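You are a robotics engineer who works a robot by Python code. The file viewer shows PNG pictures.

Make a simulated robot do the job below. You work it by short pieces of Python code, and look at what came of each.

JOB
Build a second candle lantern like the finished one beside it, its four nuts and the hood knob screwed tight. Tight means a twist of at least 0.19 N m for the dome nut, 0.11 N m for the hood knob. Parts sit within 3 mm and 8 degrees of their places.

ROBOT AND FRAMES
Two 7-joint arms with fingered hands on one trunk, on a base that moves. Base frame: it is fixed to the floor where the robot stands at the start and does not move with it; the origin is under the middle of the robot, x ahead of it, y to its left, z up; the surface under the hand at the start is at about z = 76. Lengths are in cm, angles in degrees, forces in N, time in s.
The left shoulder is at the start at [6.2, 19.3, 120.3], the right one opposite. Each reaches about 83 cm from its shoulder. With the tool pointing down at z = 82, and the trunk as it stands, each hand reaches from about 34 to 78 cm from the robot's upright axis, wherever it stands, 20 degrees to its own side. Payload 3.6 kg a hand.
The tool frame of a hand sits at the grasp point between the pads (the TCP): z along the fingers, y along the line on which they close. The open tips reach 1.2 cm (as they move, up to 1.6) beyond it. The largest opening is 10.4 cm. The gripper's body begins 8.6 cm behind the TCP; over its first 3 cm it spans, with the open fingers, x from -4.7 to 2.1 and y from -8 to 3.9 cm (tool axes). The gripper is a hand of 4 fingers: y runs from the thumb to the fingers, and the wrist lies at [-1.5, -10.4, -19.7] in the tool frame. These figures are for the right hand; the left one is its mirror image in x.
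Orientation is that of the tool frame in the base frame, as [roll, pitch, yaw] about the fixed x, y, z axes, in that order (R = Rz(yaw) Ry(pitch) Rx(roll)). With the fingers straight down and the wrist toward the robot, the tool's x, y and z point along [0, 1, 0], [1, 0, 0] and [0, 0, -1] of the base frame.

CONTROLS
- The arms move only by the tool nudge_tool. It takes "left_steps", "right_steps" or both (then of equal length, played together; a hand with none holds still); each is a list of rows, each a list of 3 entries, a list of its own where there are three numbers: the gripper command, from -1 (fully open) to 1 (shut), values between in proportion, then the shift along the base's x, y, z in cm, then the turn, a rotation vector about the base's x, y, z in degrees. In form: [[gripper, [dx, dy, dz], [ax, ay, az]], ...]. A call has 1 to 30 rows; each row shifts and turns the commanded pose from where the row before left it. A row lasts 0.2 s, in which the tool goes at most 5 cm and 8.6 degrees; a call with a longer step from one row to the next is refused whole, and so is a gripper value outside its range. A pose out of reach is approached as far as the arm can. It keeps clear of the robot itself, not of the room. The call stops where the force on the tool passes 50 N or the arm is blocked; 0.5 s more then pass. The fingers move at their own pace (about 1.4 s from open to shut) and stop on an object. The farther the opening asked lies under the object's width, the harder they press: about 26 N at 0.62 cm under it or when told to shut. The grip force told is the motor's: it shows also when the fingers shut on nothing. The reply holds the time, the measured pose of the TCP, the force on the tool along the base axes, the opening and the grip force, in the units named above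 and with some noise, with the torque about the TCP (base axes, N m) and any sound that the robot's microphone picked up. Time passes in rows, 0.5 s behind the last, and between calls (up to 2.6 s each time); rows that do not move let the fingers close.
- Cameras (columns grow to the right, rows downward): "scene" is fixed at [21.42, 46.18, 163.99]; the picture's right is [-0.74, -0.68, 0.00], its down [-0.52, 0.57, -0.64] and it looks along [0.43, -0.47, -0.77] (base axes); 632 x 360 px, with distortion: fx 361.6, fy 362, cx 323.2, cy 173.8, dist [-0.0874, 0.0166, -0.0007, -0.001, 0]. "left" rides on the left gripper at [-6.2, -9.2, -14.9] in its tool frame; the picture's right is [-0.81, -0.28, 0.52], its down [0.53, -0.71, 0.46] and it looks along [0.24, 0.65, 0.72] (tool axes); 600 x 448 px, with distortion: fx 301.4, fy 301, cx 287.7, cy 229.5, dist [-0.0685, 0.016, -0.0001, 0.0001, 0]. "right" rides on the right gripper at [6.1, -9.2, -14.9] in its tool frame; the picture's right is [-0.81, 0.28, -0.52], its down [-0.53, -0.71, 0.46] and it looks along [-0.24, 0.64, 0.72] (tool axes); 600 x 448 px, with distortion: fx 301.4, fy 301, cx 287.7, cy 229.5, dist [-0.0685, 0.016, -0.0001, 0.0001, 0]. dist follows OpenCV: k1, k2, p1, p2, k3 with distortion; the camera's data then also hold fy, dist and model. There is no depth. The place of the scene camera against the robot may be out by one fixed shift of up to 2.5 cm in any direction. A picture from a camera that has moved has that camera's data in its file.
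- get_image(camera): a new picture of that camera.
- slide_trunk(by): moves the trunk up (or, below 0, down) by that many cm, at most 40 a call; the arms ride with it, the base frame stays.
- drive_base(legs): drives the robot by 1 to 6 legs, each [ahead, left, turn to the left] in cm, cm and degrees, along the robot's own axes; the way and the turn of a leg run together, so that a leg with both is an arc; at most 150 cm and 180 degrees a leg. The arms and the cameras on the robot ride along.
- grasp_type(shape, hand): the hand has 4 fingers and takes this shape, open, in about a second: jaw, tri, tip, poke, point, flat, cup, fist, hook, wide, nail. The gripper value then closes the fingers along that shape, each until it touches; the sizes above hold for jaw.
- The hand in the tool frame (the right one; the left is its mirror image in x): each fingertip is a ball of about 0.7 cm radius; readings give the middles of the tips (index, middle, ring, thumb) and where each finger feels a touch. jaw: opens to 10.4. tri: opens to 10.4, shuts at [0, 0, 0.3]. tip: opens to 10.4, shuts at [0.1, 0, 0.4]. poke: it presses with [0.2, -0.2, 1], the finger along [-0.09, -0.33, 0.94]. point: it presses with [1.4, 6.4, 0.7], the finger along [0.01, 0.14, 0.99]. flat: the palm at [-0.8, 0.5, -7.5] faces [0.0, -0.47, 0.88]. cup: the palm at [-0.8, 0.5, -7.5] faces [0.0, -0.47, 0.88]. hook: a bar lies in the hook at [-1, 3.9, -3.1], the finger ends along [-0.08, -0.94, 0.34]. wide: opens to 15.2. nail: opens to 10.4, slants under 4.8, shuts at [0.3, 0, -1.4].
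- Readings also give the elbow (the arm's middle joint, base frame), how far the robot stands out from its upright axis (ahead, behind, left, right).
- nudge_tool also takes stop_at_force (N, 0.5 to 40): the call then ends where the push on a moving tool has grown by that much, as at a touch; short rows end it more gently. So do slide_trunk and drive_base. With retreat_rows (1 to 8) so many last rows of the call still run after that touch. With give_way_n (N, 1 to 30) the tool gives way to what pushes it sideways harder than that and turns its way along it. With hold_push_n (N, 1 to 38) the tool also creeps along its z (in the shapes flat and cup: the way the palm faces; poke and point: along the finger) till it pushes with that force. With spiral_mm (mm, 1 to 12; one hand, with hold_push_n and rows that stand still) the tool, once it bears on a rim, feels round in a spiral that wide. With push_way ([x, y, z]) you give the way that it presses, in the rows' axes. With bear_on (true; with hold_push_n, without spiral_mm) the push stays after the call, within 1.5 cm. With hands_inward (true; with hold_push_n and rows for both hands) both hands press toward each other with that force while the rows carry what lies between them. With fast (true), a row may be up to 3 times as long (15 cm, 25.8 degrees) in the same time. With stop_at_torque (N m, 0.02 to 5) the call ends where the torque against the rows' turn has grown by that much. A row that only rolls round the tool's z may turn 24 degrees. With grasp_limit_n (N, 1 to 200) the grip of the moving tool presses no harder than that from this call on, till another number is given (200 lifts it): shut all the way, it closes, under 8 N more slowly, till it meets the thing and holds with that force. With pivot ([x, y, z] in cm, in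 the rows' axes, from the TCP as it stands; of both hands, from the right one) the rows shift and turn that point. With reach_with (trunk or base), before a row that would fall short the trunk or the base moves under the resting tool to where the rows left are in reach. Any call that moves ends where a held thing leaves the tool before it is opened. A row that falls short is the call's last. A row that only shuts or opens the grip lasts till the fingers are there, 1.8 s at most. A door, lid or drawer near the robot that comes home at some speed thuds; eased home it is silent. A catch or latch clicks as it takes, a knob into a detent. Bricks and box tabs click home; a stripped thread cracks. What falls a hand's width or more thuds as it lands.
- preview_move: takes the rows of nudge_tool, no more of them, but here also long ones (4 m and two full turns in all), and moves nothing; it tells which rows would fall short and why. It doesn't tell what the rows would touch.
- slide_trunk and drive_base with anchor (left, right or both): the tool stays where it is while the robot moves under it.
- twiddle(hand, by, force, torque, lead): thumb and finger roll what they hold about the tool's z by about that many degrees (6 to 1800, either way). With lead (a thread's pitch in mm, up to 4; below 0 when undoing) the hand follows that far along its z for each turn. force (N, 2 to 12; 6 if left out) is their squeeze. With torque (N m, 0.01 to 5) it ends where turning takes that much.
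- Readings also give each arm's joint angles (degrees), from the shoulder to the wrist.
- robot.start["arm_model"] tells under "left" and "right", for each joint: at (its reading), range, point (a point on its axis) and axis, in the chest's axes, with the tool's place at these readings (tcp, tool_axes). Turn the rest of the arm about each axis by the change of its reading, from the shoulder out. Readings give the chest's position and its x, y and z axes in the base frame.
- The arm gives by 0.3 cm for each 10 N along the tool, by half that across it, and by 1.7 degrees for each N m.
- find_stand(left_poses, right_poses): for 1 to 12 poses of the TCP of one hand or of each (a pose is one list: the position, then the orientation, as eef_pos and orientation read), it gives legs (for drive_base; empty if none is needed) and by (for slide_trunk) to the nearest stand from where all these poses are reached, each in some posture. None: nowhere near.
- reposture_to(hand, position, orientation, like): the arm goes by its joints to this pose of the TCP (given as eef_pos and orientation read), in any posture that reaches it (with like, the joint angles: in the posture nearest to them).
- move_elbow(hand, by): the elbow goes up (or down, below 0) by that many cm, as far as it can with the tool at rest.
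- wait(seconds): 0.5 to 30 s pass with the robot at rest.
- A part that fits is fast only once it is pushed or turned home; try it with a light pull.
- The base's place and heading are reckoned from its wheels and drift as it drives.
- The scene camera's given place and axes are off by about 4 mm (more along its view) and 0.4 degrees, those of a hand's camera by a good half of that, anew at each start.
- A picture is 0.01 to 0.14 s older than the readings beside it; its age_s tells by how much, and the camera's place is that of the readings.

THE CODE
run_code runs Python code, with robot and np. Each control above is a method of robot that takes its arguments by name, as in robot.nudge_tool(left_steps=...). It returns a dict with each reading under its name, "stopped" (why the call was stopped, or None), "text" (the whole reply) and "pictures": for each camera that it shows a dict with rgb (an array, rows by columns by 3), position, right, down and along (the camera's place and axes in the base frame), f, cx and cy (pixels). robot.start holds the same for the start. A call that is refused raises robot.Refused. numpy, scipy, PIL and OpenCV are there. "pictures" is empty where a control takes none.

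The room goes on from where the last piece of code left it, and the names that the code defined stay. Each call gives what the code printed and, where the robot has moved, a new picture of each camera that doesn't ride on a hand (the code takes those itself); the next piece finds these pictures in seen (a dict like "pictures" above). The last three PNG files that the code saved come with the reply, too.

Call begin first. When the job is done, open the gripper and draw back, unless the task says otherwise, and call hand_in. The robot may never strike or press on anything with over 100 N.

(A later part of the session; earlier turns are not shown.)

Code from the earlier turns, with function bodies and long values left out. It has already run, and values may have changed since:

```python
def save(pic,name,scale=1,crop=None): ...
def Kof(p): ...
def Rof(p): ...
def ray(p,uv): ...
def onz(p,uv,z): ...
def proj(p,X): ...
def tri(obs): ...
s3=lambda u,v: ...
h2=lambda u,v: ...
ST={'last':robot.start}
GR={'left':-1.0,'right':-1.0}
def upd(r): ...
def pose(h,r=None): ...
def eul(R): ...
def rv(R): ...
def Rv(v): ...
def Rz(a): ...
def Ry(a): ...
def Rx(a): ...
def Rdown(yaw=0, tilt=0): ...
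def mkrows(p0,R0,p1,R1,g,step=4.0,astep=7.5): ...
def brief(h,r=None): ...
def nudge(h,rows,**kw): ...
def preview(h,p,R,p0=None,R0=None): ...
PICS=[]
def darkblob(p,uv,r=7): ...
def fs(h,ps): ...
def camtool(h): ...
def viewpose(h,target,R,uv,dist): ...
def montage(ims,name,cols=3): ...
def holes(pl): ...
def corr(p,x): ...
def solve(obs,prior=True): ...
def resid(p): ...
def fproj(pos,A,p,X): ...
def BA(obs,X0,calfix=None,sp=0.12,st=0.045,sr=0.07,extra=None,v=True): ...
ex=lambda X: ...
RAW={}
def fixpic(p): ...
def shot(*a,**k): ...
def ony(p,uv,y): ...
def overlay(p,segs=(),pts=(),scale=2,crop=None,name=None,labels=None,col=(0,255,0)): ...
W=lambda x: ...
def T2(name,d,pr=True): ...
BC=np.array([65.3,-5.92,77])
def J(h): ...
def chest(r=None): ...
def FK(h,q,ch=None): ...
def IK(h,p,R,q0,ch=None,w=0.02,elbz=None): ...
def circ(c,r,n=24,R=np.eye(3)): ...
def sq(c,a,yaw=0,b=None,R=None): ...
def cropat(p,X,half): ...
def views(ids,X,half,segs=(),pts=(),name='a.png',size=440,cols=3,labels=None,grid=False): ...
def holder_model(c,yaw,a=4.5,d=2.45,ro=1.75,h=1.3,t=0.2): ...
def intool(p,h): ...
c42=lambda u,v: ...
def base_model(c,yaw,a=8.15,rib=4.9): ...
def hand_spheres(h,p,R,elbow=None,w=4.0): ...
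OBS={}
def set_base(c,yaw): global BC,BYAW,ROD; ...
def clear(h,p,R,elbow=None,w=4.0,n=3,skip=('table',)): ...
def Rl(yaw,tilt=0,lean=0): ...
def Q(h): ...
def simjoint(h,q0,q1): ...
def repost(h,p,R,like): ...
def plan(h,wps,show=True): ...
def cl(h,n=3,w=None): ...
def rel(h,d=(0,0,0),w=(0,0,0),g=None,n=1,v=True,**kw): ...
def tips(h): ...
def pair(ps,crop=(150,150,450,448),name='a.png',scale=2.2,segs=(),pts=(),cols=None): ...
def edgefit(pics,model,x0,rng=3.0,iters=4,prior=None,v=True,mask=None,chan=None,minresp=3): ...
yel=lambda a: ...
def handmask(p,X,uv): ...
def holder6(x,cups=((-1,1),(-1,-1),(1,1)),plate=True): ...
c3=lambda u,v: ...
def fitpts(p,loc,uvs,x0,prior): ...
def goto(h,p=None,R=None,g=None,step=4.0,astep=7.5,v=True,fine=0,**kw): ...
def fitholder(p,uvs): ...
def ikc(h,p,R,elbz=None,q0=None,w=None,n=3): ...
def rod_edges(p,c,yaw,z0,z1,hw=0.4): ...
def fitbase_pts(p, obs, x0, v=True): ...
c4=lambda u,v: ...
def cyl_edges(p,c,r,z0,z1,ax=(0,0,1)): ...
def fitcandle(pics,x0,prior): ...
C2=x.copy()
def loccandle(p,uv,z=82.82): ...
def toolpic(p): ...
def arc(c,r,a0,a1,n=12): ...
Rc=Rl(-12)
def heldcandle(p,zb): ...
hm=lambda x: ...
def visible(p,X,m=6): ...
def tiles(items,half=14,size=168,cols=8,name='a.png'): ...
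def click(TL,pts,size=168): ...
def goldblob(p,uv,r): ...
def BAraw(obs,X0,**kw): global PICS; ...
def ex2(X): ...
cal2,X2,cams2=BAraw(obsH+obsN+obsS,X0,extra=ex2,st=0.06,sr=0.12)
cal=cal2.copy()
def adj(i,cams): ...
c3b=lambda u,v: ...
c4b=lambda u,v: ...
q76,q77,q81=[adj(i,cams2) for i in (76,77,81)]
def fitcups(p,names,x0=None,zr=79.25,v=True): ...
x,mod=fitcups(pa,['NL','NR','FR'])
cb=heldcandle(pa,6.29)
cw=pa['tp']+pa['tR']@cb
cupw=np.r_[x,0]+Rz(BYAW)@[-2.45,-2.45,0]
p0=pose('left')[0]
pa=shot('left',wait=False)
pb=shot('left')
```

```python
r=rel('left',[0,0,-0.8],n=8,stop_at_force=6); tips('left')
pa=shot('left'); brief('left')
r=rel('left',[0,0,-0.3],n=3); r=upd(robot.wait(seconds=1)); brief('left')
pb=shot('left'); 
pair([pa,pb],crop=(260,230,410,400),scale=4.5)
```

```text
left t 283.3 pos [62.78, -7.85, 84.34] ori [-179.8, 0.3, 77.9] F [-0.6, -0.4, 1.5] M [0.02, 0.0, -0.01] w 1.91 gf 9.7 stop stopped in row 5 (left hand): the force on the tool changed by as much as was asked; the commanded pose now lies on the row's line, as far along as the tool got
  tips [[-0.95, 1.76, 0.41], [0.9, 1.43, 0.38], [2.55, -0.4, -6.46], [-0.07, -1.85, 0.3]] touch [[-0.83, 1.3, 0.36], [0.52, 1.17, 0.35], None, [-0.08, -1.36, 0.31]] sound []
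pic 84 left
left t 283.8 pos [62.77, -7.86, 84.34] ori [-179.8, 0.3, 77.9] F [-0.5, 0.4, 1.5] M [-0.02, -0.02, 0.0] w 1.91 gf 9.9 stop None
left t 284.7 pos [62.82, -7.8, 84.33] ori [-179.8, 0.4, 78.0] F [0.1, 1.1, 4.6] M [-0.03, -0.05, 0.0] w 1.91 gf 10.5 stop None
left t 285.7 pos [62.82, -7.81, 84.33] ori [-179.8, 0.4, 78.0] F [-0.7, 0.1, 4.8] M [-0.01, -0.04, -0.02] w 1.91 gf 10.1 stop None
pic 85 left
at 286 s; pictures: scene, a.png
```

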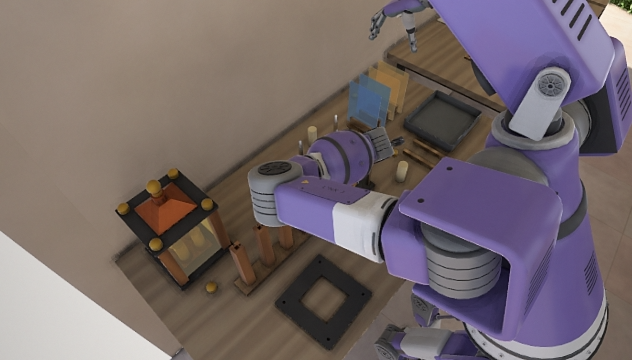

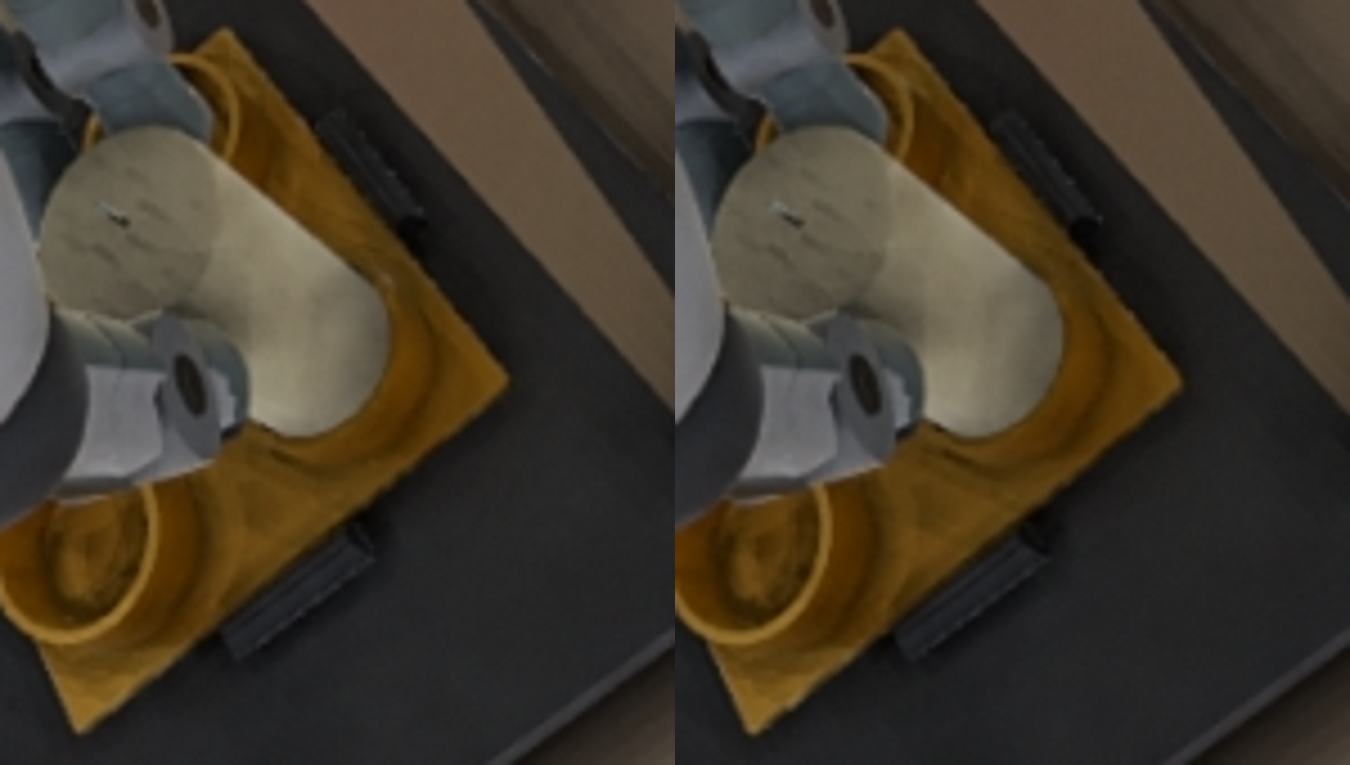

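```python
rel('left',[0,0,0.25],v=False)
rel('left',g=0.25); tips('left')
rel('left',[0,0,3],n=3,v=False,stop_at_force=4)
goto('left',[62.7,-7,104],Rc,v=False)
goto('left',[55,28,108],Rl(-15),v=False); J('left')
r=upd(robot.grasp_type(shape='tri',hand='right')); GR['right']=-1
print(pose('right')[0]); J('right')
c3p=np.array([52.75,-21.55,82.8]); c4p=np.array([40.4,-17.9,82.8])
for c in (c3p,c4p,C2[:3]):
    for yaw in (0,30,60,90):
        print(c[:2],yaw,end=' '); ikc('right',[c[0],c[1],82.3],Rl(yaw),q0=np.array([70,50,-30,110,60,-60,20.]),n=1)
```

```text
left t 288.2 pos [62.8, -7.81, 84.36] ori [-179.7, 0.3, 77.9] F [0.3, -0.2, 0.0] M [-0.03, -0.04, 0.01] w 3.82 gf 0.1 stop None
  tips [[-0.96, 2.59, 0.32], [0.91, 2.67, 0.37], [2.49, -0.7, -5.61], [-0.06, -2.82, 0.28]] touch None sound []
left t 293.7 pos [58.78, 11.71, 106.19] ori [-179.9, 0.2, 76.9] F [0.4, -0.4, 0.3] M [0.0, -0.01, 0.03] w 3.82 gf 0.1 stop None
  ERR 16.82 1.9
  J [111.5, 57.7, -86.3, 143.7, 58.4, -81.6, 75.2] elbow [44.22, 44.17, 124.56]
[ 67.64 -29.71 112.76]
  J [72.9, 67.6, -27.5, 116.8, 71.1, -86.8, 26.8] elbow [37.17, -47.53, 118.15]
[ 52.75 -21.55] 0 [  7.  56. -28. 135.   5. -66.  58.] err 0.0 0.0 el [ 22.79 -44.18 105.31] [('knuck-rodNR', 6.9)]
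[ 52.75 -21.55] 30 [ 20.  72. -42. 130.  25. -40.  37.] err 0.0 0.0 el [ 26.87 -48.38 112.81] [('knuck-rodNR', 5.7)]
[ 52.75 -21.55] 60 [ 37.  75. -55. 121.  70. -32. -23.] err 0.0 0.0 el [ 29.41 -48.74 114.6 ] [('knuck-rodNR', 5.5)]
[ 52.75 -21.55] 90 [ 33.  64. -39. 111.  91. -59. -67.] err 0.0 0.0 el [ 30.37 -46.46 109.63] [('knuck-rodNR', 4.5)]
[ 40.4 -17.9] 0 [-34.  13.  -5. 142.  -7. -48.  18.] err 2.13 2.7 el [  1.65 -26.03 104.34] [('knuck-table', 10.3)]
[ 40.4 -17.9] 30 [-31.  45.  -4. 142.  19. -43.   8.] err 0.95 1.8 el [  9.18 -41.06 108.14] [('knuck-table', 10.3)]
[ 40.4 -17.9] 60 [ 22.  83. -62. 139.  20. -26.  19.] err 0.0 0.0 el [ 26.39 -49.86 117.67] [('knuck-table', 10.3)]
[ 40.4 -17.9] 90 [ 33.  79. -63. 133.  74. -35. -49.] err 0.0 0.0 el [ 28.01 -49.39 116.22] [('knuck-table', 10.3)]
[ 82.8  -14.38] 0 [ 64.  23. -49.  70.  23. -59.  37.] err 0.0 0.0 el [ 46.74 -29.22 103.98] [('cuff-rodFR', 1.5)]
[ 82.8  -14.38] 30 [ 68.  25. -49.  63.  53. -50.  -7.] err 0.0 0.0 el [ 47.51 -30.68 105.67] [('cam-rodFR', 0.9)]
[ 82.8  -14.38] 60 [ 74.  17. -38.  39.  72. -62. -61.] err 0.0 0.0 el [ 50.59 -26.55 107.7 ] [('knuck-wall', 3.8)]
[ 82.8  -14.38] 90 [  85.    8.  -31.   11.   70.  -74. -102.] err 1.46 4.9 el [ 54.13 -21.88 113.04] [('drum-wall', 3.5)]
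at 295 s; pictures: scene
```

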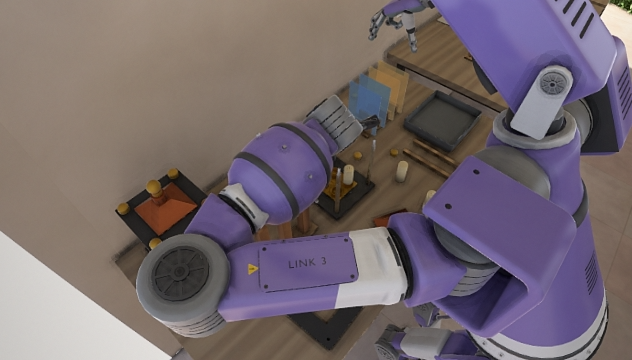

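```python
goto('left',[64,16,108],Rl(-25),v=False); goto('left',[63,34,109],Rl(-35)); J('left')
goto('right',[58,-26,104],Rl(30),g=0,v=False); cl('right')
goto('right',[51,-26,92],Rl(30)); cl('right')
pa=shot('right','a.png')
c3=loccandle(pa,proj(pa,c3p)[0])
views([pa],c3,40,[circ(c3,1.4)],name='b.png')
```

```text
left t 298.0 pos [62.91, 33.87, 109.03] ori [-179.8, 0.0, 54.7] F [-0.1, -1.0, 0.2] M [0.01, 0.02, 0.03] w 3.82 gf 0.1 stop None
  J [107.7, 89.5, -78.3, 114.1, 100.6, -61.7, -11.6] elbow [28.36, 50.55, 124.81]
  clear [('index-rodNR', 14.5), ('index-panes', 14.9), ('knuck-panes', 16.1)]
  J [45.5, 94.2, -27.6, 135.5, 80.1, -49.5, 17.9] elbow [26.76, -50.47, 126.41]
right t 301.4 pos [51.08, -26.07, 91.98] ori [-179.9, 0.3, 119.9] F [0.6, 0.4, 0.6] M [0.02, -0.01, 0.02] w 5.11 gf 0.1 stop None
  clear [('knuck-rodNR', 10.6), ('index-rodNR', 11.1), ('palm-rodNR', 11.8)]
  J [37.7, 98.9, -54.8, 141.4, 35.1, -29.0, 44.4] elbow [25.99, -50.26, 126.93]
pic 86 right
fit [ 52.964 -21.459] n [18] med res 0.22
at 302 s; pictures: scene, a.png, b.png
```

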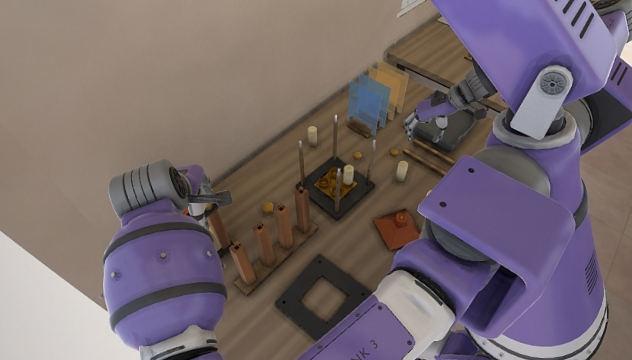

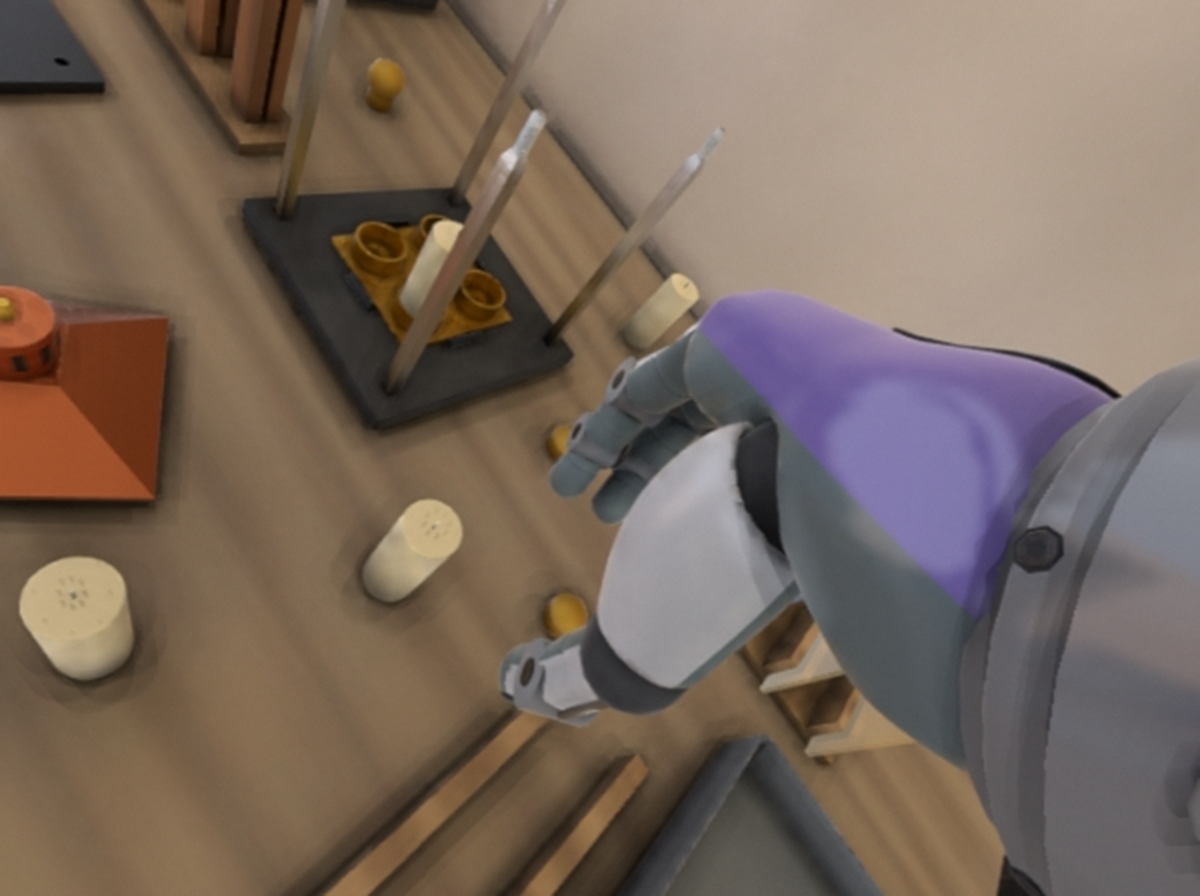

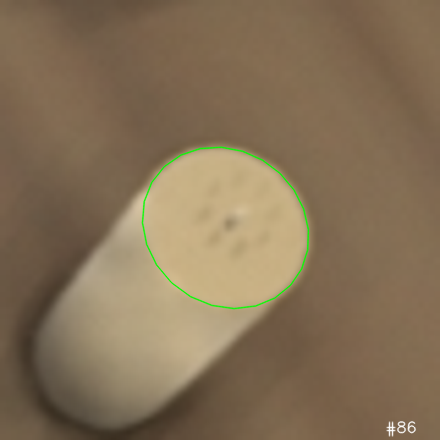

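```python
def pickcandle(h,c,R):
    goto(h,[c[0],c[1],86],R,g=0,fine=1,v=False); cl(h)
    goto(h,[c[0],c[1],82.25],R,step=1,stop_at_force=4); 
    rel(h,g=1,grasp_limit_n=5,v=False)
    rel(h,g=1,n=3,grasp_limit_n=10); tips(h)
    z=pose(h)[0][2]
    rel(h,[0,0,4],n=5,v=False)
    p=shot(h); cb=heldcandle(p,z-76.0)
    return cb,p
Rg=Rl(30); cb,p2=pickcandle('right',c3,Rg)
Rc=Rl(8)
goto('right',[50,-18,90],Rl(25),v=False); cl('right')
goto('right',[53,-4.5,90],Rc,v=False); cl('right')
goto('right',[57.9,-4.5,86],Rc); cl('right')
r=rel('right',[0,0,-3.2],n=16,stop_at_force=4); upd(robot.wait(seconds=.5)); brief('right')
print('foot z',(pose('right')[0]+pose('right')[1]@cb))
pa=shot('right','a.png')
```

```text
clear [('knuck-rodNR', 5.6), ('index-rodNR', 6.2), ('palm-rodNR', 6.7)]
  J [35.8, 79.8, -55.9, 134.9, 26.9, -39.2, 43.0] elbow [28.43, -49.37, 116.91]
right t 306.7 pos [52.75, -21.45, 82.23] ori [-179.7, 0.3, 119.9] F [0.4, -0.3, 0.5] M [-0.02, 0.02, -0.02] w 5.11 gf 0.1 stop None
right t 309.5 pos [52.76, -21.43, 82.24] ori [-179.8, 0.3, 119.9] F [-0.1, 1.0, 0.6] M [0.04, 0.03, -0.02] w 1.83 gf 10.0 stop None
  tips [[0.83, 1.45, 0.47], [-0.9, 1.65, 0.48], [-2.46, -0.53, -6.5], [0.02, -2.04, 0.32]] touch [[0.68, 1.15, 0.53], [-0.66, 1.15, 0.39], None, [-0.13, -1.47, 0.29]] sound []
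pic 87 right
fit [-0.191  0.148] n [16] med res 0.09
right t 312.7 pos [51.2, -19.19, 88.47] ori [180.0, -0.1, 116.4] F [-0.2, -0.4, -0.2] M [0.0, -0.01, 0.01] w 1.85 gf 10.0 stop None
  ERR 2.28 1.4
  clear [('knuck-rodNR', 4.5), ('index-rodNR', 5.1), ('palm-rodNR', 5.4)]
  J [37.2, 79.0, -56.7, 143.6, 21.3, -50.1, 52.5] elbow [28.74, -49.25, 116.31]
right t 313.6 pos [51.27, -18.94, 88.4] ori [180.0, 0.0, 116.4] F [-0.8, 0.3, -1.0] M [0.02, 0.02, -0.01] w 1.85 gf 9.7 stop None
  ERR 14.63 18.4
  clear [('knuck-rodNR', 4.3), ('index-rodNR', 4.8), ('palm-rodNR', 5.1)]
  J [37.4, 78.4, -56.7, 143.6, 21.4, -50.8, 52.3] elbow [29.0, -49.27, 116.11]
right t 316.3 pos [57.27, -7.02, 86.61] ori [176.7, -0.1, 94.9] F [-4.9, -11.2, -6.8] M [0.47, -0.26, -0.42] w 1.87 gf 9.9 stop stopped in row 5 (right hand): the force on the tool passed its limit at 62 N (the readings are from after the stop); the commanded pose is now the measured one
  ERR 2.67 4.5
  clear [('palm-rodNR', 0.6), ('knuck-rodNR', 1.1), ('index-rodNR', 4.0)]
  J [42.8, 37.3, -61.2, 133.1, 1.3, -89.0, 63.6] elbow [36.11, -36.33, 99.86]
right t 317.3 pos [57.18, -7.35, 86.28] ori [176.5, -0.9, 94.4] F [-2.3, -4.2, -1.6] M [0.19, -0.19, -0.21] w 1.82 gf 10.0 stop stopped in row 2 (right hand): the force on the tool changed by as much as was asked; the commanded pose now lies on the row's line, as far along as the tool got
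right t 317.8 pos [57.18, -7.36, 86.28] ori [176.5, -0.6, 94.4] F [-1.3, -5.2, -2.4] M [0.24, -0.19, -0.21] w 1.82 gf 9.9 stop None
foot z [57.72 -7.44 80.06]
pic 88 right
at 318 s; hardest force stop 62 N; pictures: scene, a.png
```

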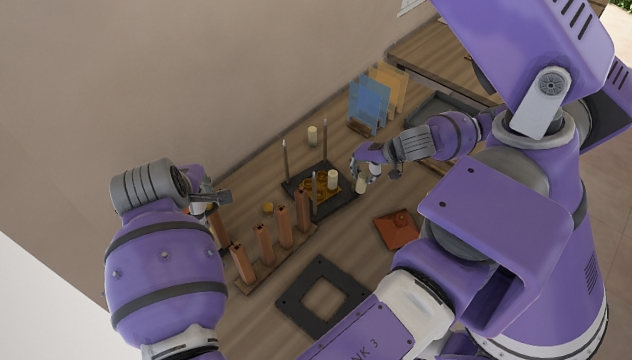

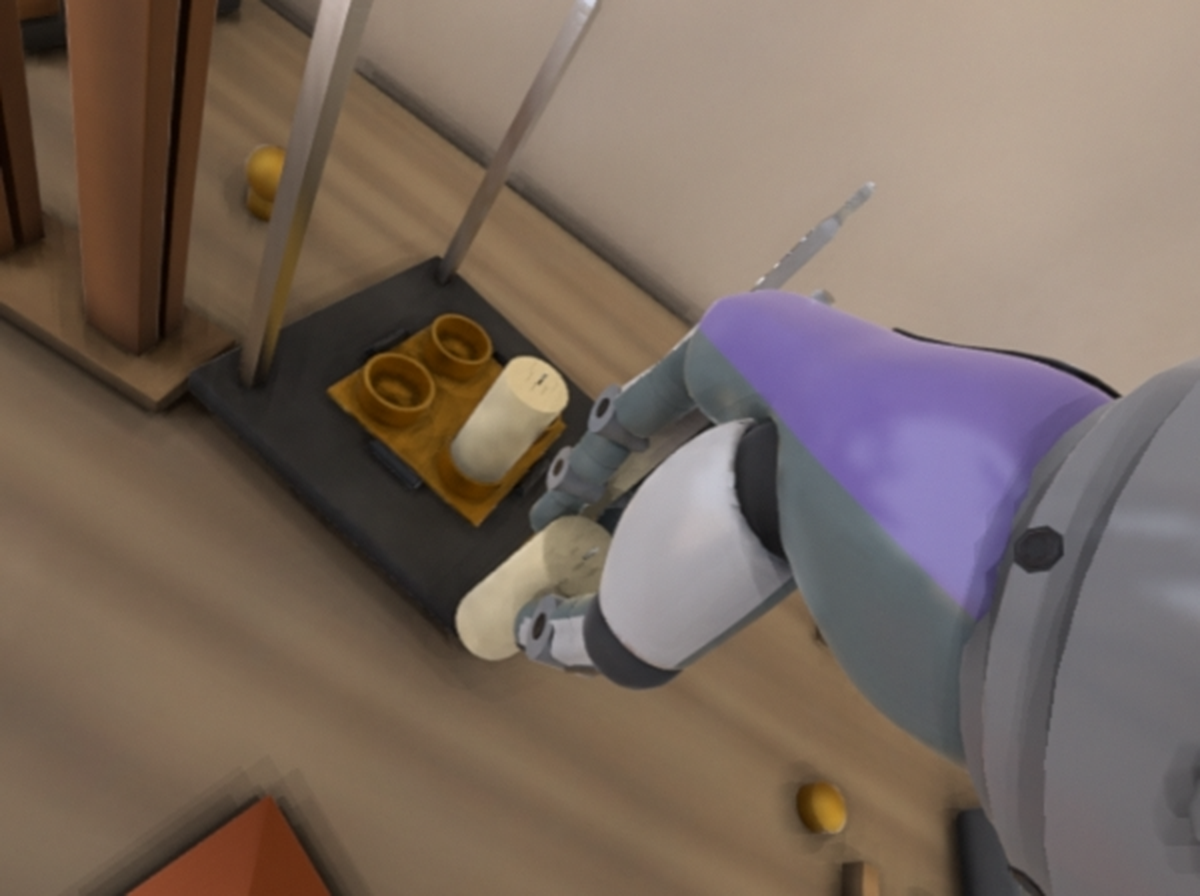

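```python
class Abort(Exception): pass
_goto=goto
def goto(h,p=None,R=None,g=None,check=True,allow_stop=False,margin=0.5,**kw):
    p0,R0=pose(h); p1=p0 if p is None else np.array(p,float); R1=R0 if R is None else R
    if check:
        t=robot.preview_move(**{h+'_steps':[[GR[h],(p1-p0).tolist(),rv(R1@R0.T).tolist()]]})['text'].split('\n')[0]
        if 'every row is in reach' not in t: raise Abort(t[:400])
        if margin is not None:
            w=rv(R1@R0.T); n=int(max(2,np.linalg.norm(p1-p0)/1.0,np.linalg.norm(w)/4))
            c0=clear(h,p0,R0,w=ST['last'][h+'_gripper_width'],n=1)[0][1]
            for s_ in np.linspace(0,1,n+1)[1:]:
                c=clear(h,p0+(p1-p0)*s_,Rv(w*s_)@R0,w=ST['last'][h+'_gripper_width'],n=1)[0]
                if c[1]<min(margin,c0-0.05): raise Abort('path: %s at %.2f'%(c,s_))
    r=_goto(h,p1,R1,g,**kw)
    p2,R2=pose(h)
    if r['stopped']:
        if not allow_stop: raise Abort('stopped')
    elif np.linalg.norm(p2-p1)>0.8 or np.linalg.norm(rv(R2@R1.T))>3: raise Abort('fell short')
    return r
rel('right',[-1.5,-2.5,0],n=5,stop_at_force=10); upd(robot.wait(seconds=.5)); brief('right'); J('right')
pa=shot('right','a.png')
ps=shot('scene','b.png',4,(190,100,440,310))
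```

```text
right t 319.5 pos [56.84, -7.43, 86.46] ori [176.4, -0.1, 94.9] F [-3.5, 0.7, -1.4] M [-0.19, -0.23, -0.04] w 1.97 gf 10.5 stop stopped in row 3 (right hand): the force on the tool changed by as much as was asked; the commanded pose now lies on the row's line, as far along as the tool got
right t 320.0 pos [56.86, -7.44, 86.46] ori [176.3, -0.2, 95.0] F [-3.8, 0.0, -1.4] M [-0.21, -0.27, -0.02] w 1.91 gf 10.1 stop None
  J [41.6, 38.4, -60.9, 133.6, 0.6, -87.9, 63.7] elbow [35.5, -36.72, 99.74]
pic 89 right
pic 90 scene
at 321 s; pictures: scene, a.png, b.png
```

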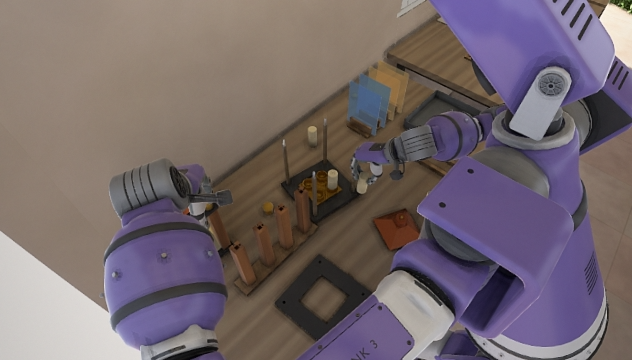

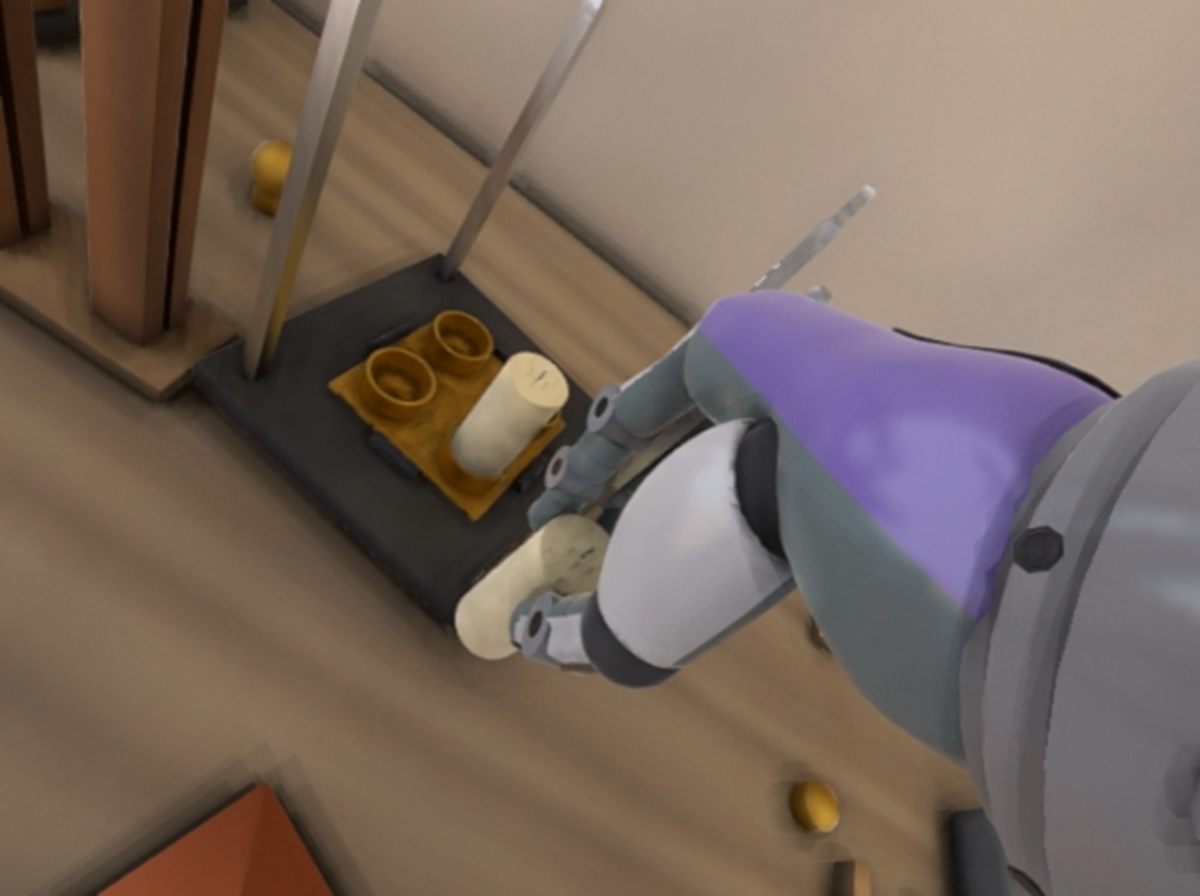

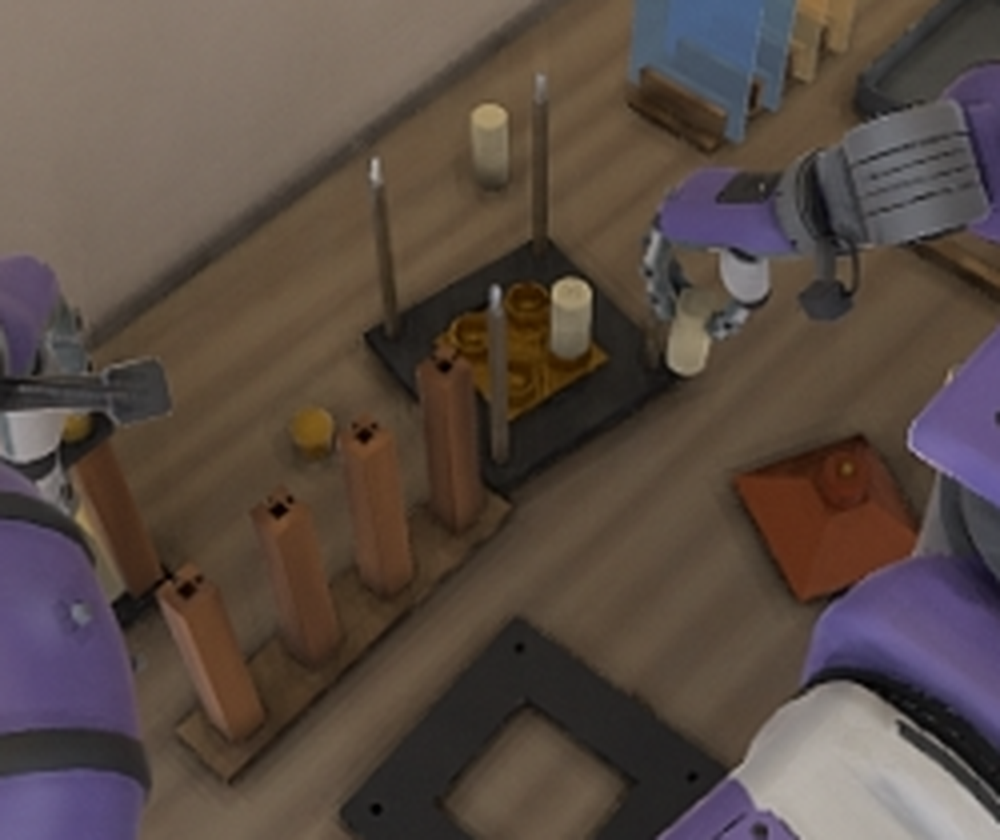

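```python
x=fitbase_pts(pa,[((6.8,-6.8,19),h2(869,190)),((-6.8,-6.8,19),h2(822,292)),((6.8,6.8,0),h2(447,274)),((-6.8,6.8,0),h2(254,370)),((-8.5,8.5,0),h2(193,365)),((8.5,8.5,0),h2(440,254))],[66,-1,77.2,5])
set_base(x[:2],x[3]); tp,tR=pose('right'); print(ROD['NR'],tR.T@(ROD['NR']-tp)); tips('right')
r=rel('right',[-1.0,0.1,0],n=4,stop_at_force=10); upd(robot.wait(seconds=.5)); brief('right'); J('right')
pa=shot('right'); overlay(pa,base_model(x[:3],x[3],a=8.5),name='a.png')
```

```text
89 [ 68.04  -1.62  77.27 -10.99] [ 0.52 -0.6  -0.16 -0.22 -1.89  2.71  0.62  1.4   0.37 -1.64  0.2  -0.83  0.25]
[60.07 -7.   96.  ] [ 0.19  3.84 -9.31]
  tips [[1.06, 1.52, 0.38], [-0.96, 1.51, 0.26], [-2.51, -0.45, -6.54], [0.17, -2.0, 0.31]] touch [[0.63, 1.2, 0.4], [-0.38, 3.27, -1.05], None, [0.13, -1.43, 0.25]] sound []
right t 322.2 pos [56.08, -7.53, 86.43] ori [176.7, -0.5, 94.7] F [1.6, -3.3, -0.2] M [0.17, 0.01, -0.14] w 1.98 gf 9.7 stop None
right t 322.7 pos [56.09, -7.51, 86.43] ori [176.7, -0.6, 94.7] F [1.7, -3.0, 0.8] M [0.1, 0.03, -0.1] w 1.93 gf 10.3 stop None
  J [40.5, 38.7, -60.9, 134.9, 0.0, -88.6, 64.4] elbow [34.82, -36.85, 100.03]
pic 91 right
at 323 s; pictures: scene, a.png
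```

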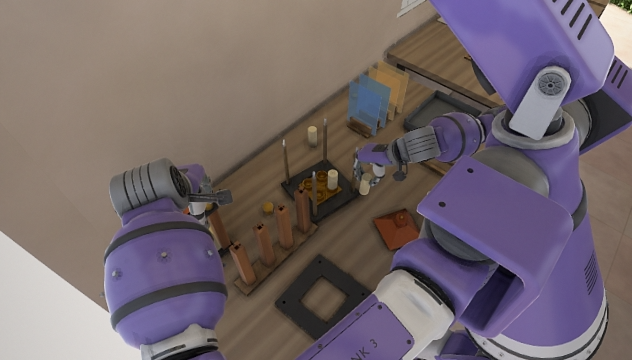

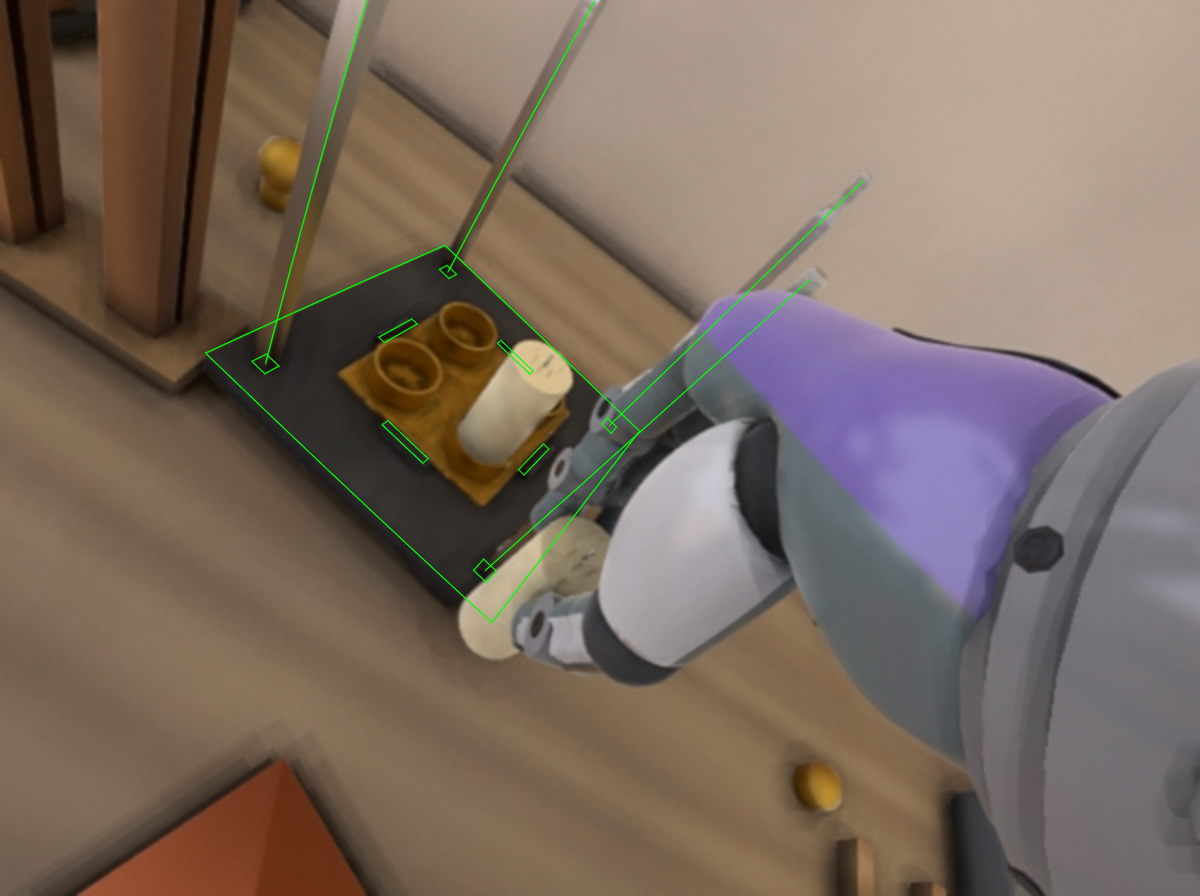

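```python
r=rel('right',[-2.0,-0.25,0],n=6,stop_at_force=8); upd(robot.wait(seconds=.5)); brief('right'); tips('right'); J('right')
r=rel('right',[-1.0,-0.5,0],n=3,stop_at_force=8); upd(robot.wait(seconds=.5)); brief('right'); tips('right'); J('right')
pa=shot('right'); overlay(pa,base_model(x[:3],x[3],a=8.5),name='a.png')
```

```text
right t 324.8 pos [53.94, -7.66, 86.5] ori [176.7, -0.5, 95.0] F [0.3, -0.7, -0.7] M [-0.03, 0.0, 0.0] w 1.85 gf 9.8 stop None
right t 325.3 pos [53.95, -7.68, 86.49] ori [176.7, -0.5, 95.0] F [0.2, -0.3, 0.8] M [0.04, 0.02, 0.01] w 1.85 gf 9.9 stop None
  tips [[0.89, 1.49, 0.42], [-0.89, 1.46, 0.31], [-2.51, -0.45, -6.54], [0.23, -1.99, 0.27]] touch [[0.68, 1.1, 0.43], [-0.68, 1.07, 0.33], None, [0.08, -1.49, 0.35]] sound []
  J [38.0, 39.9, -62.1, 138.1, -2.7, -89.6, 65.1] elbow [33.85, -37.15, 99.69]
right t 326.4 pos [52.82, -8.15, 86.46] ori [176.7, -0.5, 95.0] F [0.3, 0.4, -0.8] M [0.02, 0.02, 0.01] w 1.76 gf 10.0 stop None
right t 326.9 pos [52.82, -8.16, 86.46] ori [176.7, -0.5, 95.0] F [0.6, -0.1, -0.1] M [0.0, 0.0, -0.01] w 1.76 gf 9.8 stop None
  tips [[1.01, 1.48, 0.35], [-0.96, 1.48, 0.4], [-2.51, -0.45, -6.54], [0.23, -1.99, 0.27]] touch [[0.78, 1.13, 0.37], [-0.75, 1.18, 0.32], None, [0.04, -1.56, 0.32]] sound []
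  J [36.4, 41.4, -62.4, 139.9, -4.0, -89.5, 65.7] elbow [32.68, -37.97, 100.07]
pic 92 right
at 327 s; pictures: scene, a.png
```

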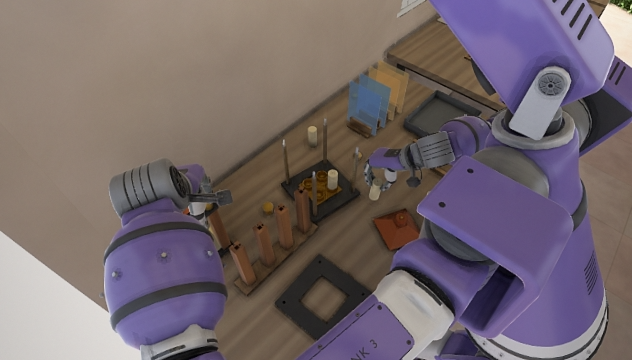

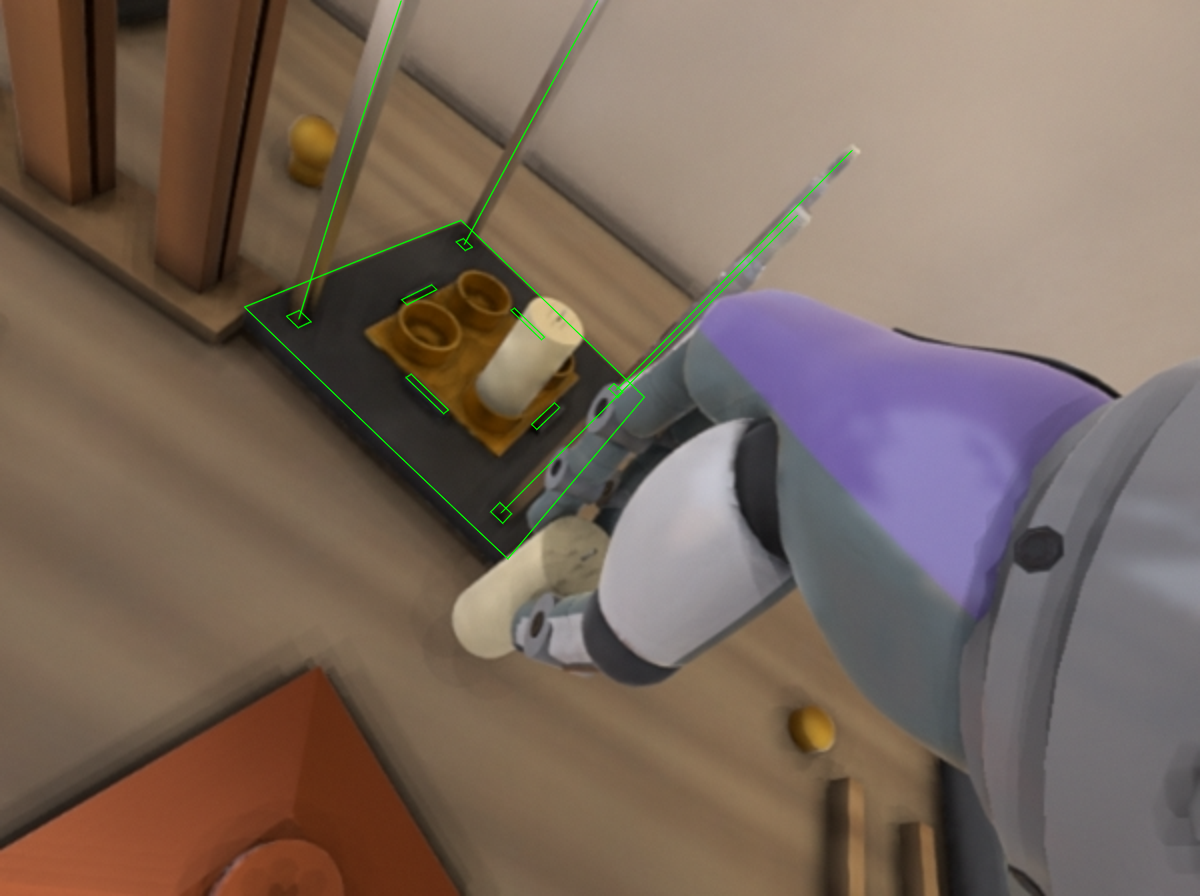

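```python
def cups():
    return {n:BC+Rz(BYAW)@[2.45*i,2.45*j,0.15] for n,(i,j) in dict(NL=(-1,1),FL=(1,1),FR=(1,-1),NR=(-1,-1)).items()}
CUP=cups(); cup=CUP['NL']; Rc=Rl(-3)
cb=heldcandle(pa,cb[2]); t=cup-Rc@cb; print(t)
goto('right',[54,1.5,88],Rc,step=2,stop_at_force=8); cl('right')
goto('right',[t[0],t[1],88],Rc,step=2,stop_at_force=6); cl('right')
goto('right',[t[0],t[1],86.3],Rc,step=2,stop_at_force=6,fine=1); cl('right')
pa=shot('right')
def aligncandle(p,n,names,zb):
    x,mod=fitcups(p,names)
    cb=heldcandle(p,zb); cw=p['tp']+p['tR']@cb
    d=(CUP[n]-BC)[:2]+x-cw[:2]; print('shift',d)
    c=cropat(p,cw,85)
    pair([p],crop=c,scale=4.5,segs=mod(x)+[circ(cw,1.4)])
    return d
d=aligncandle(pa,'NL',['NL','FL'],cb[2])
```

```text
fit [-0.005  0.096] n [16] med res 0.07
[66.    1.27 83.39]
right t 332.3 pos [54.1, 1.69, 87.89] ori [-179.9, 0.2, 87.0] F [-1.1, -0.1, 0.0] M [0.01, 0.0, -0.01] w 1.77 gf 9.7 stop None
  clear [('knuck-rodNR', 4.1), ('knuck-rodNL', 4.7), ('palm-rodNR', 5.2)]
  J [43.4, 15.8, -66.6, 127.6, -8.3, -109.0, 67.0] elbow [37.85, -25.45, 96.15]
right t 338.1 pos [66.01, 1.25, 88.17] ori [-179.9, 0.2, 87.0] F [-0.1, -0.1, -0.5] M [0.0, -0.01, -0.03] w 1.73 gf 10.2 stop None
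  clear [('palm-rodNL', 3.2), ('thumb-rodNL', 3.2), ('palm-rodNR', 4.6)]
  J [53.2, 13.1, -56.4, 108.9, 2.4, -96.9, 59.6] elbow [42.95, -24.07, 98.56]
right t 340.8 pos [66.23, 1.22, 86.22] ori [-179.9, 0.2, 86.9] F [-0.4, 1.1, -0.4] M [0.02, 0.01, 0.01] w 1.73 gf 10.2 stop None
  clear [('palm-rodNL', 2.9), ('thumb-rodNL', 3.3), ('palm-rodNR', 4.1)]
  J [51.8, 13.3, -57.0, 106.7, 1.1, -93.8, 60.1] elbow [42.11, -24.0, 98.03]
pic 93 right
cups [67.84 -1.82] 2.68
fit [-0.326  0.016] n [16] med res 0.08
shift [-0.32  0.18]
at 341 s; pictures: scene, a.png
```

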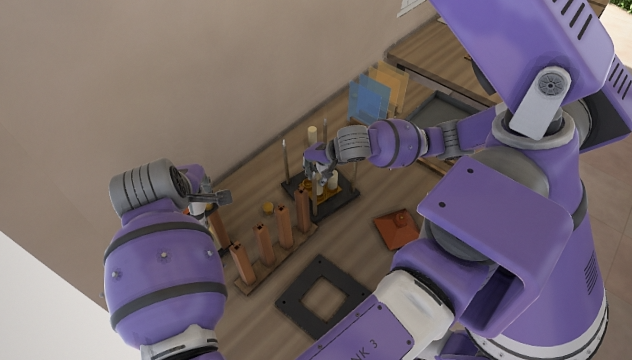

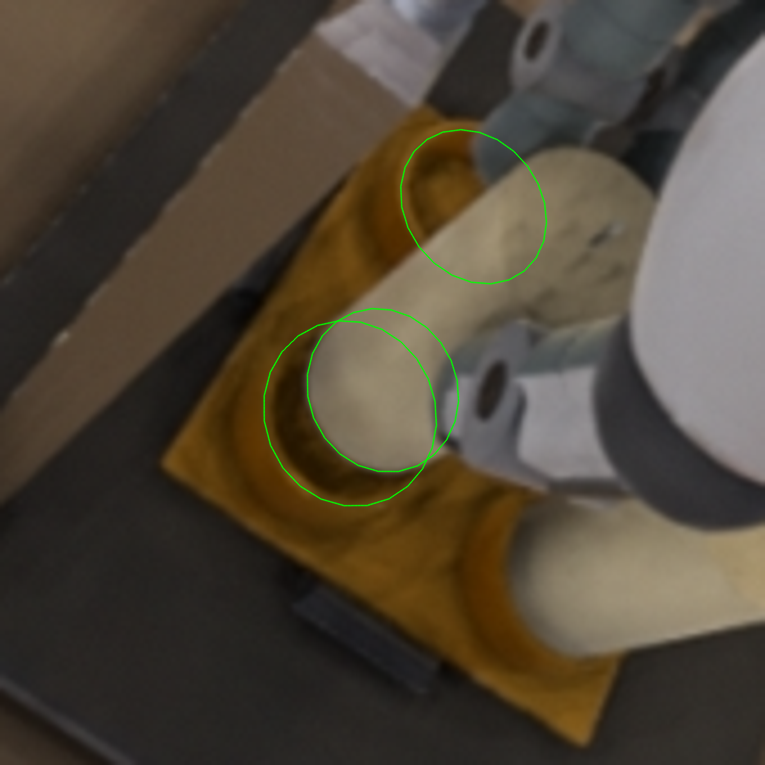

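```python
goto('right',pose('right')[0]+[d[0],d[1],-0.35],Rc,fine=1)
pa=shot('right',wait=False); d=aligncandle(pa,'NL',['NL','FL'],cb[2])
if np.linalg.norm(d)>0.12: rel('right',[d[0]*.8,d[1]*.8,0],n=2)
r=rel('right',[0,0,-2.2],n=11,stop_at_force=4); tips('right')
pb=shot('right'); brief('right')
pair([pa,pb],crop=(150,230,320,400),scale=4)
```

```text
right t 342.3 pos [65.94, 1.37, 85.87] ori [-179.9, 0.2, 86.9] F [0.0, -0.4, -0.5] M [0.01, -0.02, 0.02] w 1.73 gf 10.0 stop None
pic 94 right
cups [67.8  -1.46] 1.91
fit [-0.055 -0.003] n [16] med res 0.06
shift [-0.06  0.12]
right t 342.8 pos [65.94, 1.37, 85.87] ori [-179.9, 0.2, 86.9] F [0.3, -0.9, -0.1] M [0.03, -0.01, 0.03] w 1.73 gf 10.5 stop None
right t 345.8 pos [65.88, 1.31, 83.94] ori [-179.9, 0.2, 86.9] F [-0.7, 0.0, 2.4] M [0.02, 0.03, 0.01] w 1.87 gf 10.2 stop stopped in row 11 (right hand): the force on the tool changed by as much as was asked; the commanded pose now lies on the row's line, as far along as the tool got
  tips [[1.08, 1.45, 0.44], [-0.95, 1.46, 0.28], [-2.51, -0.45, -6.54], [0.3, -1.94, 0.31]] touch [[0.86, 1.1, 0.44], [-0.7, 1.12, 0.28], None, [0.2, -1.51, 0.34]] sound []
pic 95 right
right t 346.4 pos [65.87, 1.31, 83.92] ori [-179.8, 0.2, 86.9] F [-0.3, -0.4, 0.2] M [0.02, 0.03, 0.02] w 1.97 gf 9.4 stop None
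at 346 s; pictures: scene, a.png
```

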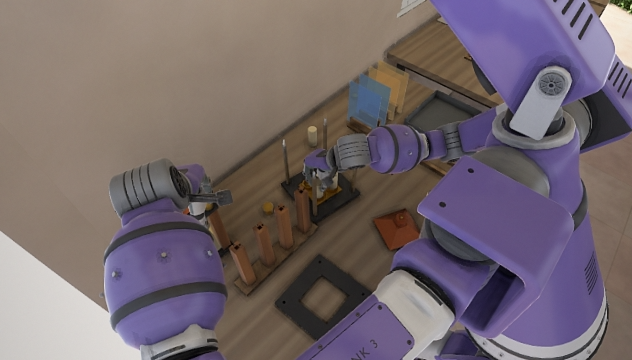

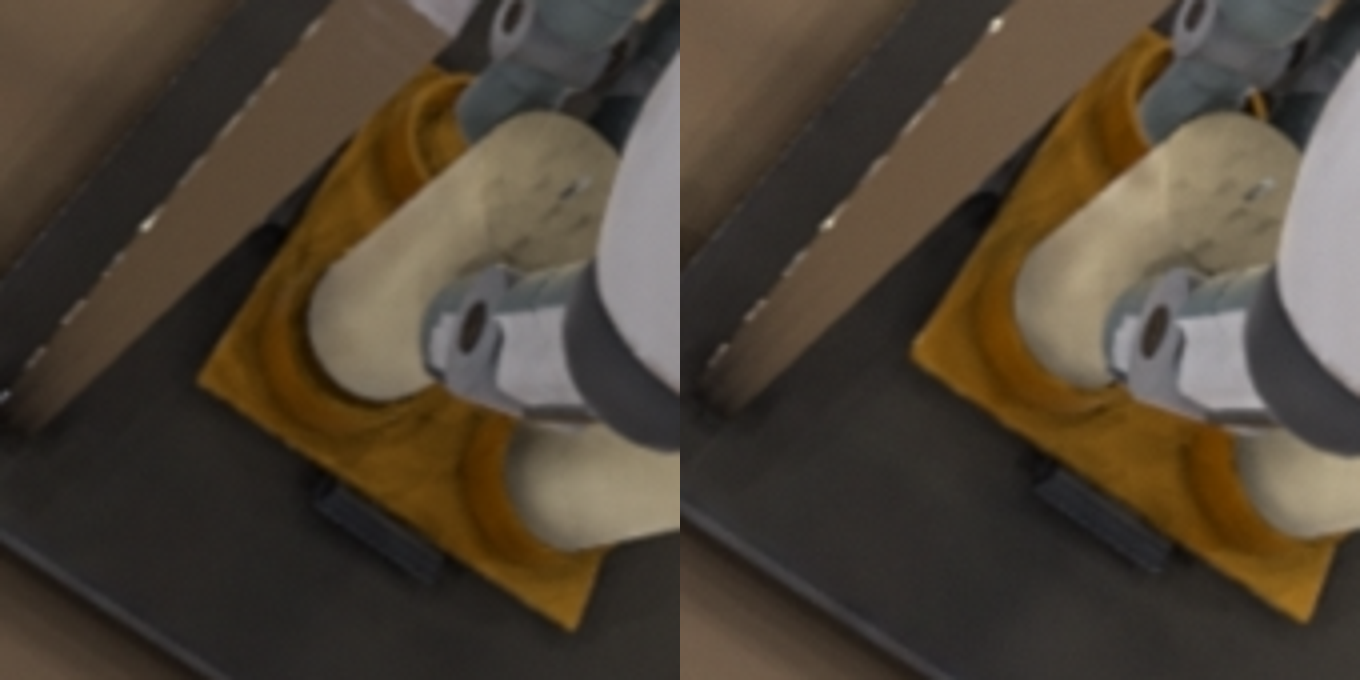

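```python
rel('right',g=0.25); tips('right')
rel('right',[0,0,4.5],n=4,v=False,stop_at_force=4); upd(robot.wait(seconds=.5))
goto('right',[54,1.5,88.5],Rc,step=2.5,v=False); cl('right')
pa=shot('right')
goto('right',[52.5,-10,88],Rl(-5,0,20),step=2.5,v=False); cl('right')
pb=shot('right')
OBS['c4']=(np.array([39,-19.3,76]),np.array([41.8,-16.5,83.3])); OBS['hood']=(np.array([40,-8.5,76]),np.array([45,-4,83]))
Rs=Rl(-11,0,65); gp=np.r_[ROD['NR'][:2],82.5]; ap=Rz(-11)@[0,1,0]
for p_ in (gp-ap*6,gp+ap*0.8,gp+ap*0.8+[-1.9,-5.2,0]): ikc('right',p_,Rs,w=4)
montage([overlay(p,base_model([BC[0],BC[1],77.3],BYAW,a=8.5),scale=1.2) for p in (pa,pb)],'a.png',2)
```

```text
right t 347.9 pos [65.88, 1.31, 83.9] ori [-179.9, 0.2, 86.9] F [-0.5, 0.2, -0.2] M [-0.01, -0.04, 0.0] w 3.78 gf 0.0 stop None
  tips [[0.99, 2.69, 0.37], [-0.91, 2.6, 0.31], [-2.49, -0.68, -5.58], [-0.04, -2.75, 0.24]] touch None sound []
  clear [('knuck-rodNR', 3.8), ('knuck-rodNL', 4.9), ('palm-rodNR', 4.9)]
  J [43.1, 16.0, -65.9, 128.5, -7.8, -109.2, 66.7] elbow [37.93, -24.96, 96.11]
pic 96 right
  clear [('knuck-rodNR', 4.5), ('index-rodNR', 4.6), ('palm-rodNR', 5.9)]
  J [23.7, 53.0, -46.4, 144.0, 5.6, -71.0, 80.1] elbow [28.01, -42.9, 103.59]
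pic 97 right
[ 12.  53. -36. 105.  18.   5.  93.] err 0.0 0.0 el [ 24.07 -43.05 103.56] [('knuck-table', 4.4), ('palm-table', 5.5), ('thumb-rodNR', 6.6)]
[ 15.  42. -38. 106.  15.  -5.  89.] err 0.0 0.0 el [ 24.89 -38.91  99.51] [('thumb-rodNR', 1.6), ('index-rodNR', 1.8), ('knuck-rodNR', 3.0)]
[ 10.  51. -35. 107.  17.   3.  91.] err 0.0 0.0 el [ 23.38 -42.26 102.71] [('knuck-table', 4.4), ('index-rodNR', 5.3), ('palm-table', 5.5)]
at 355 s; pictures: scene, a.png
```

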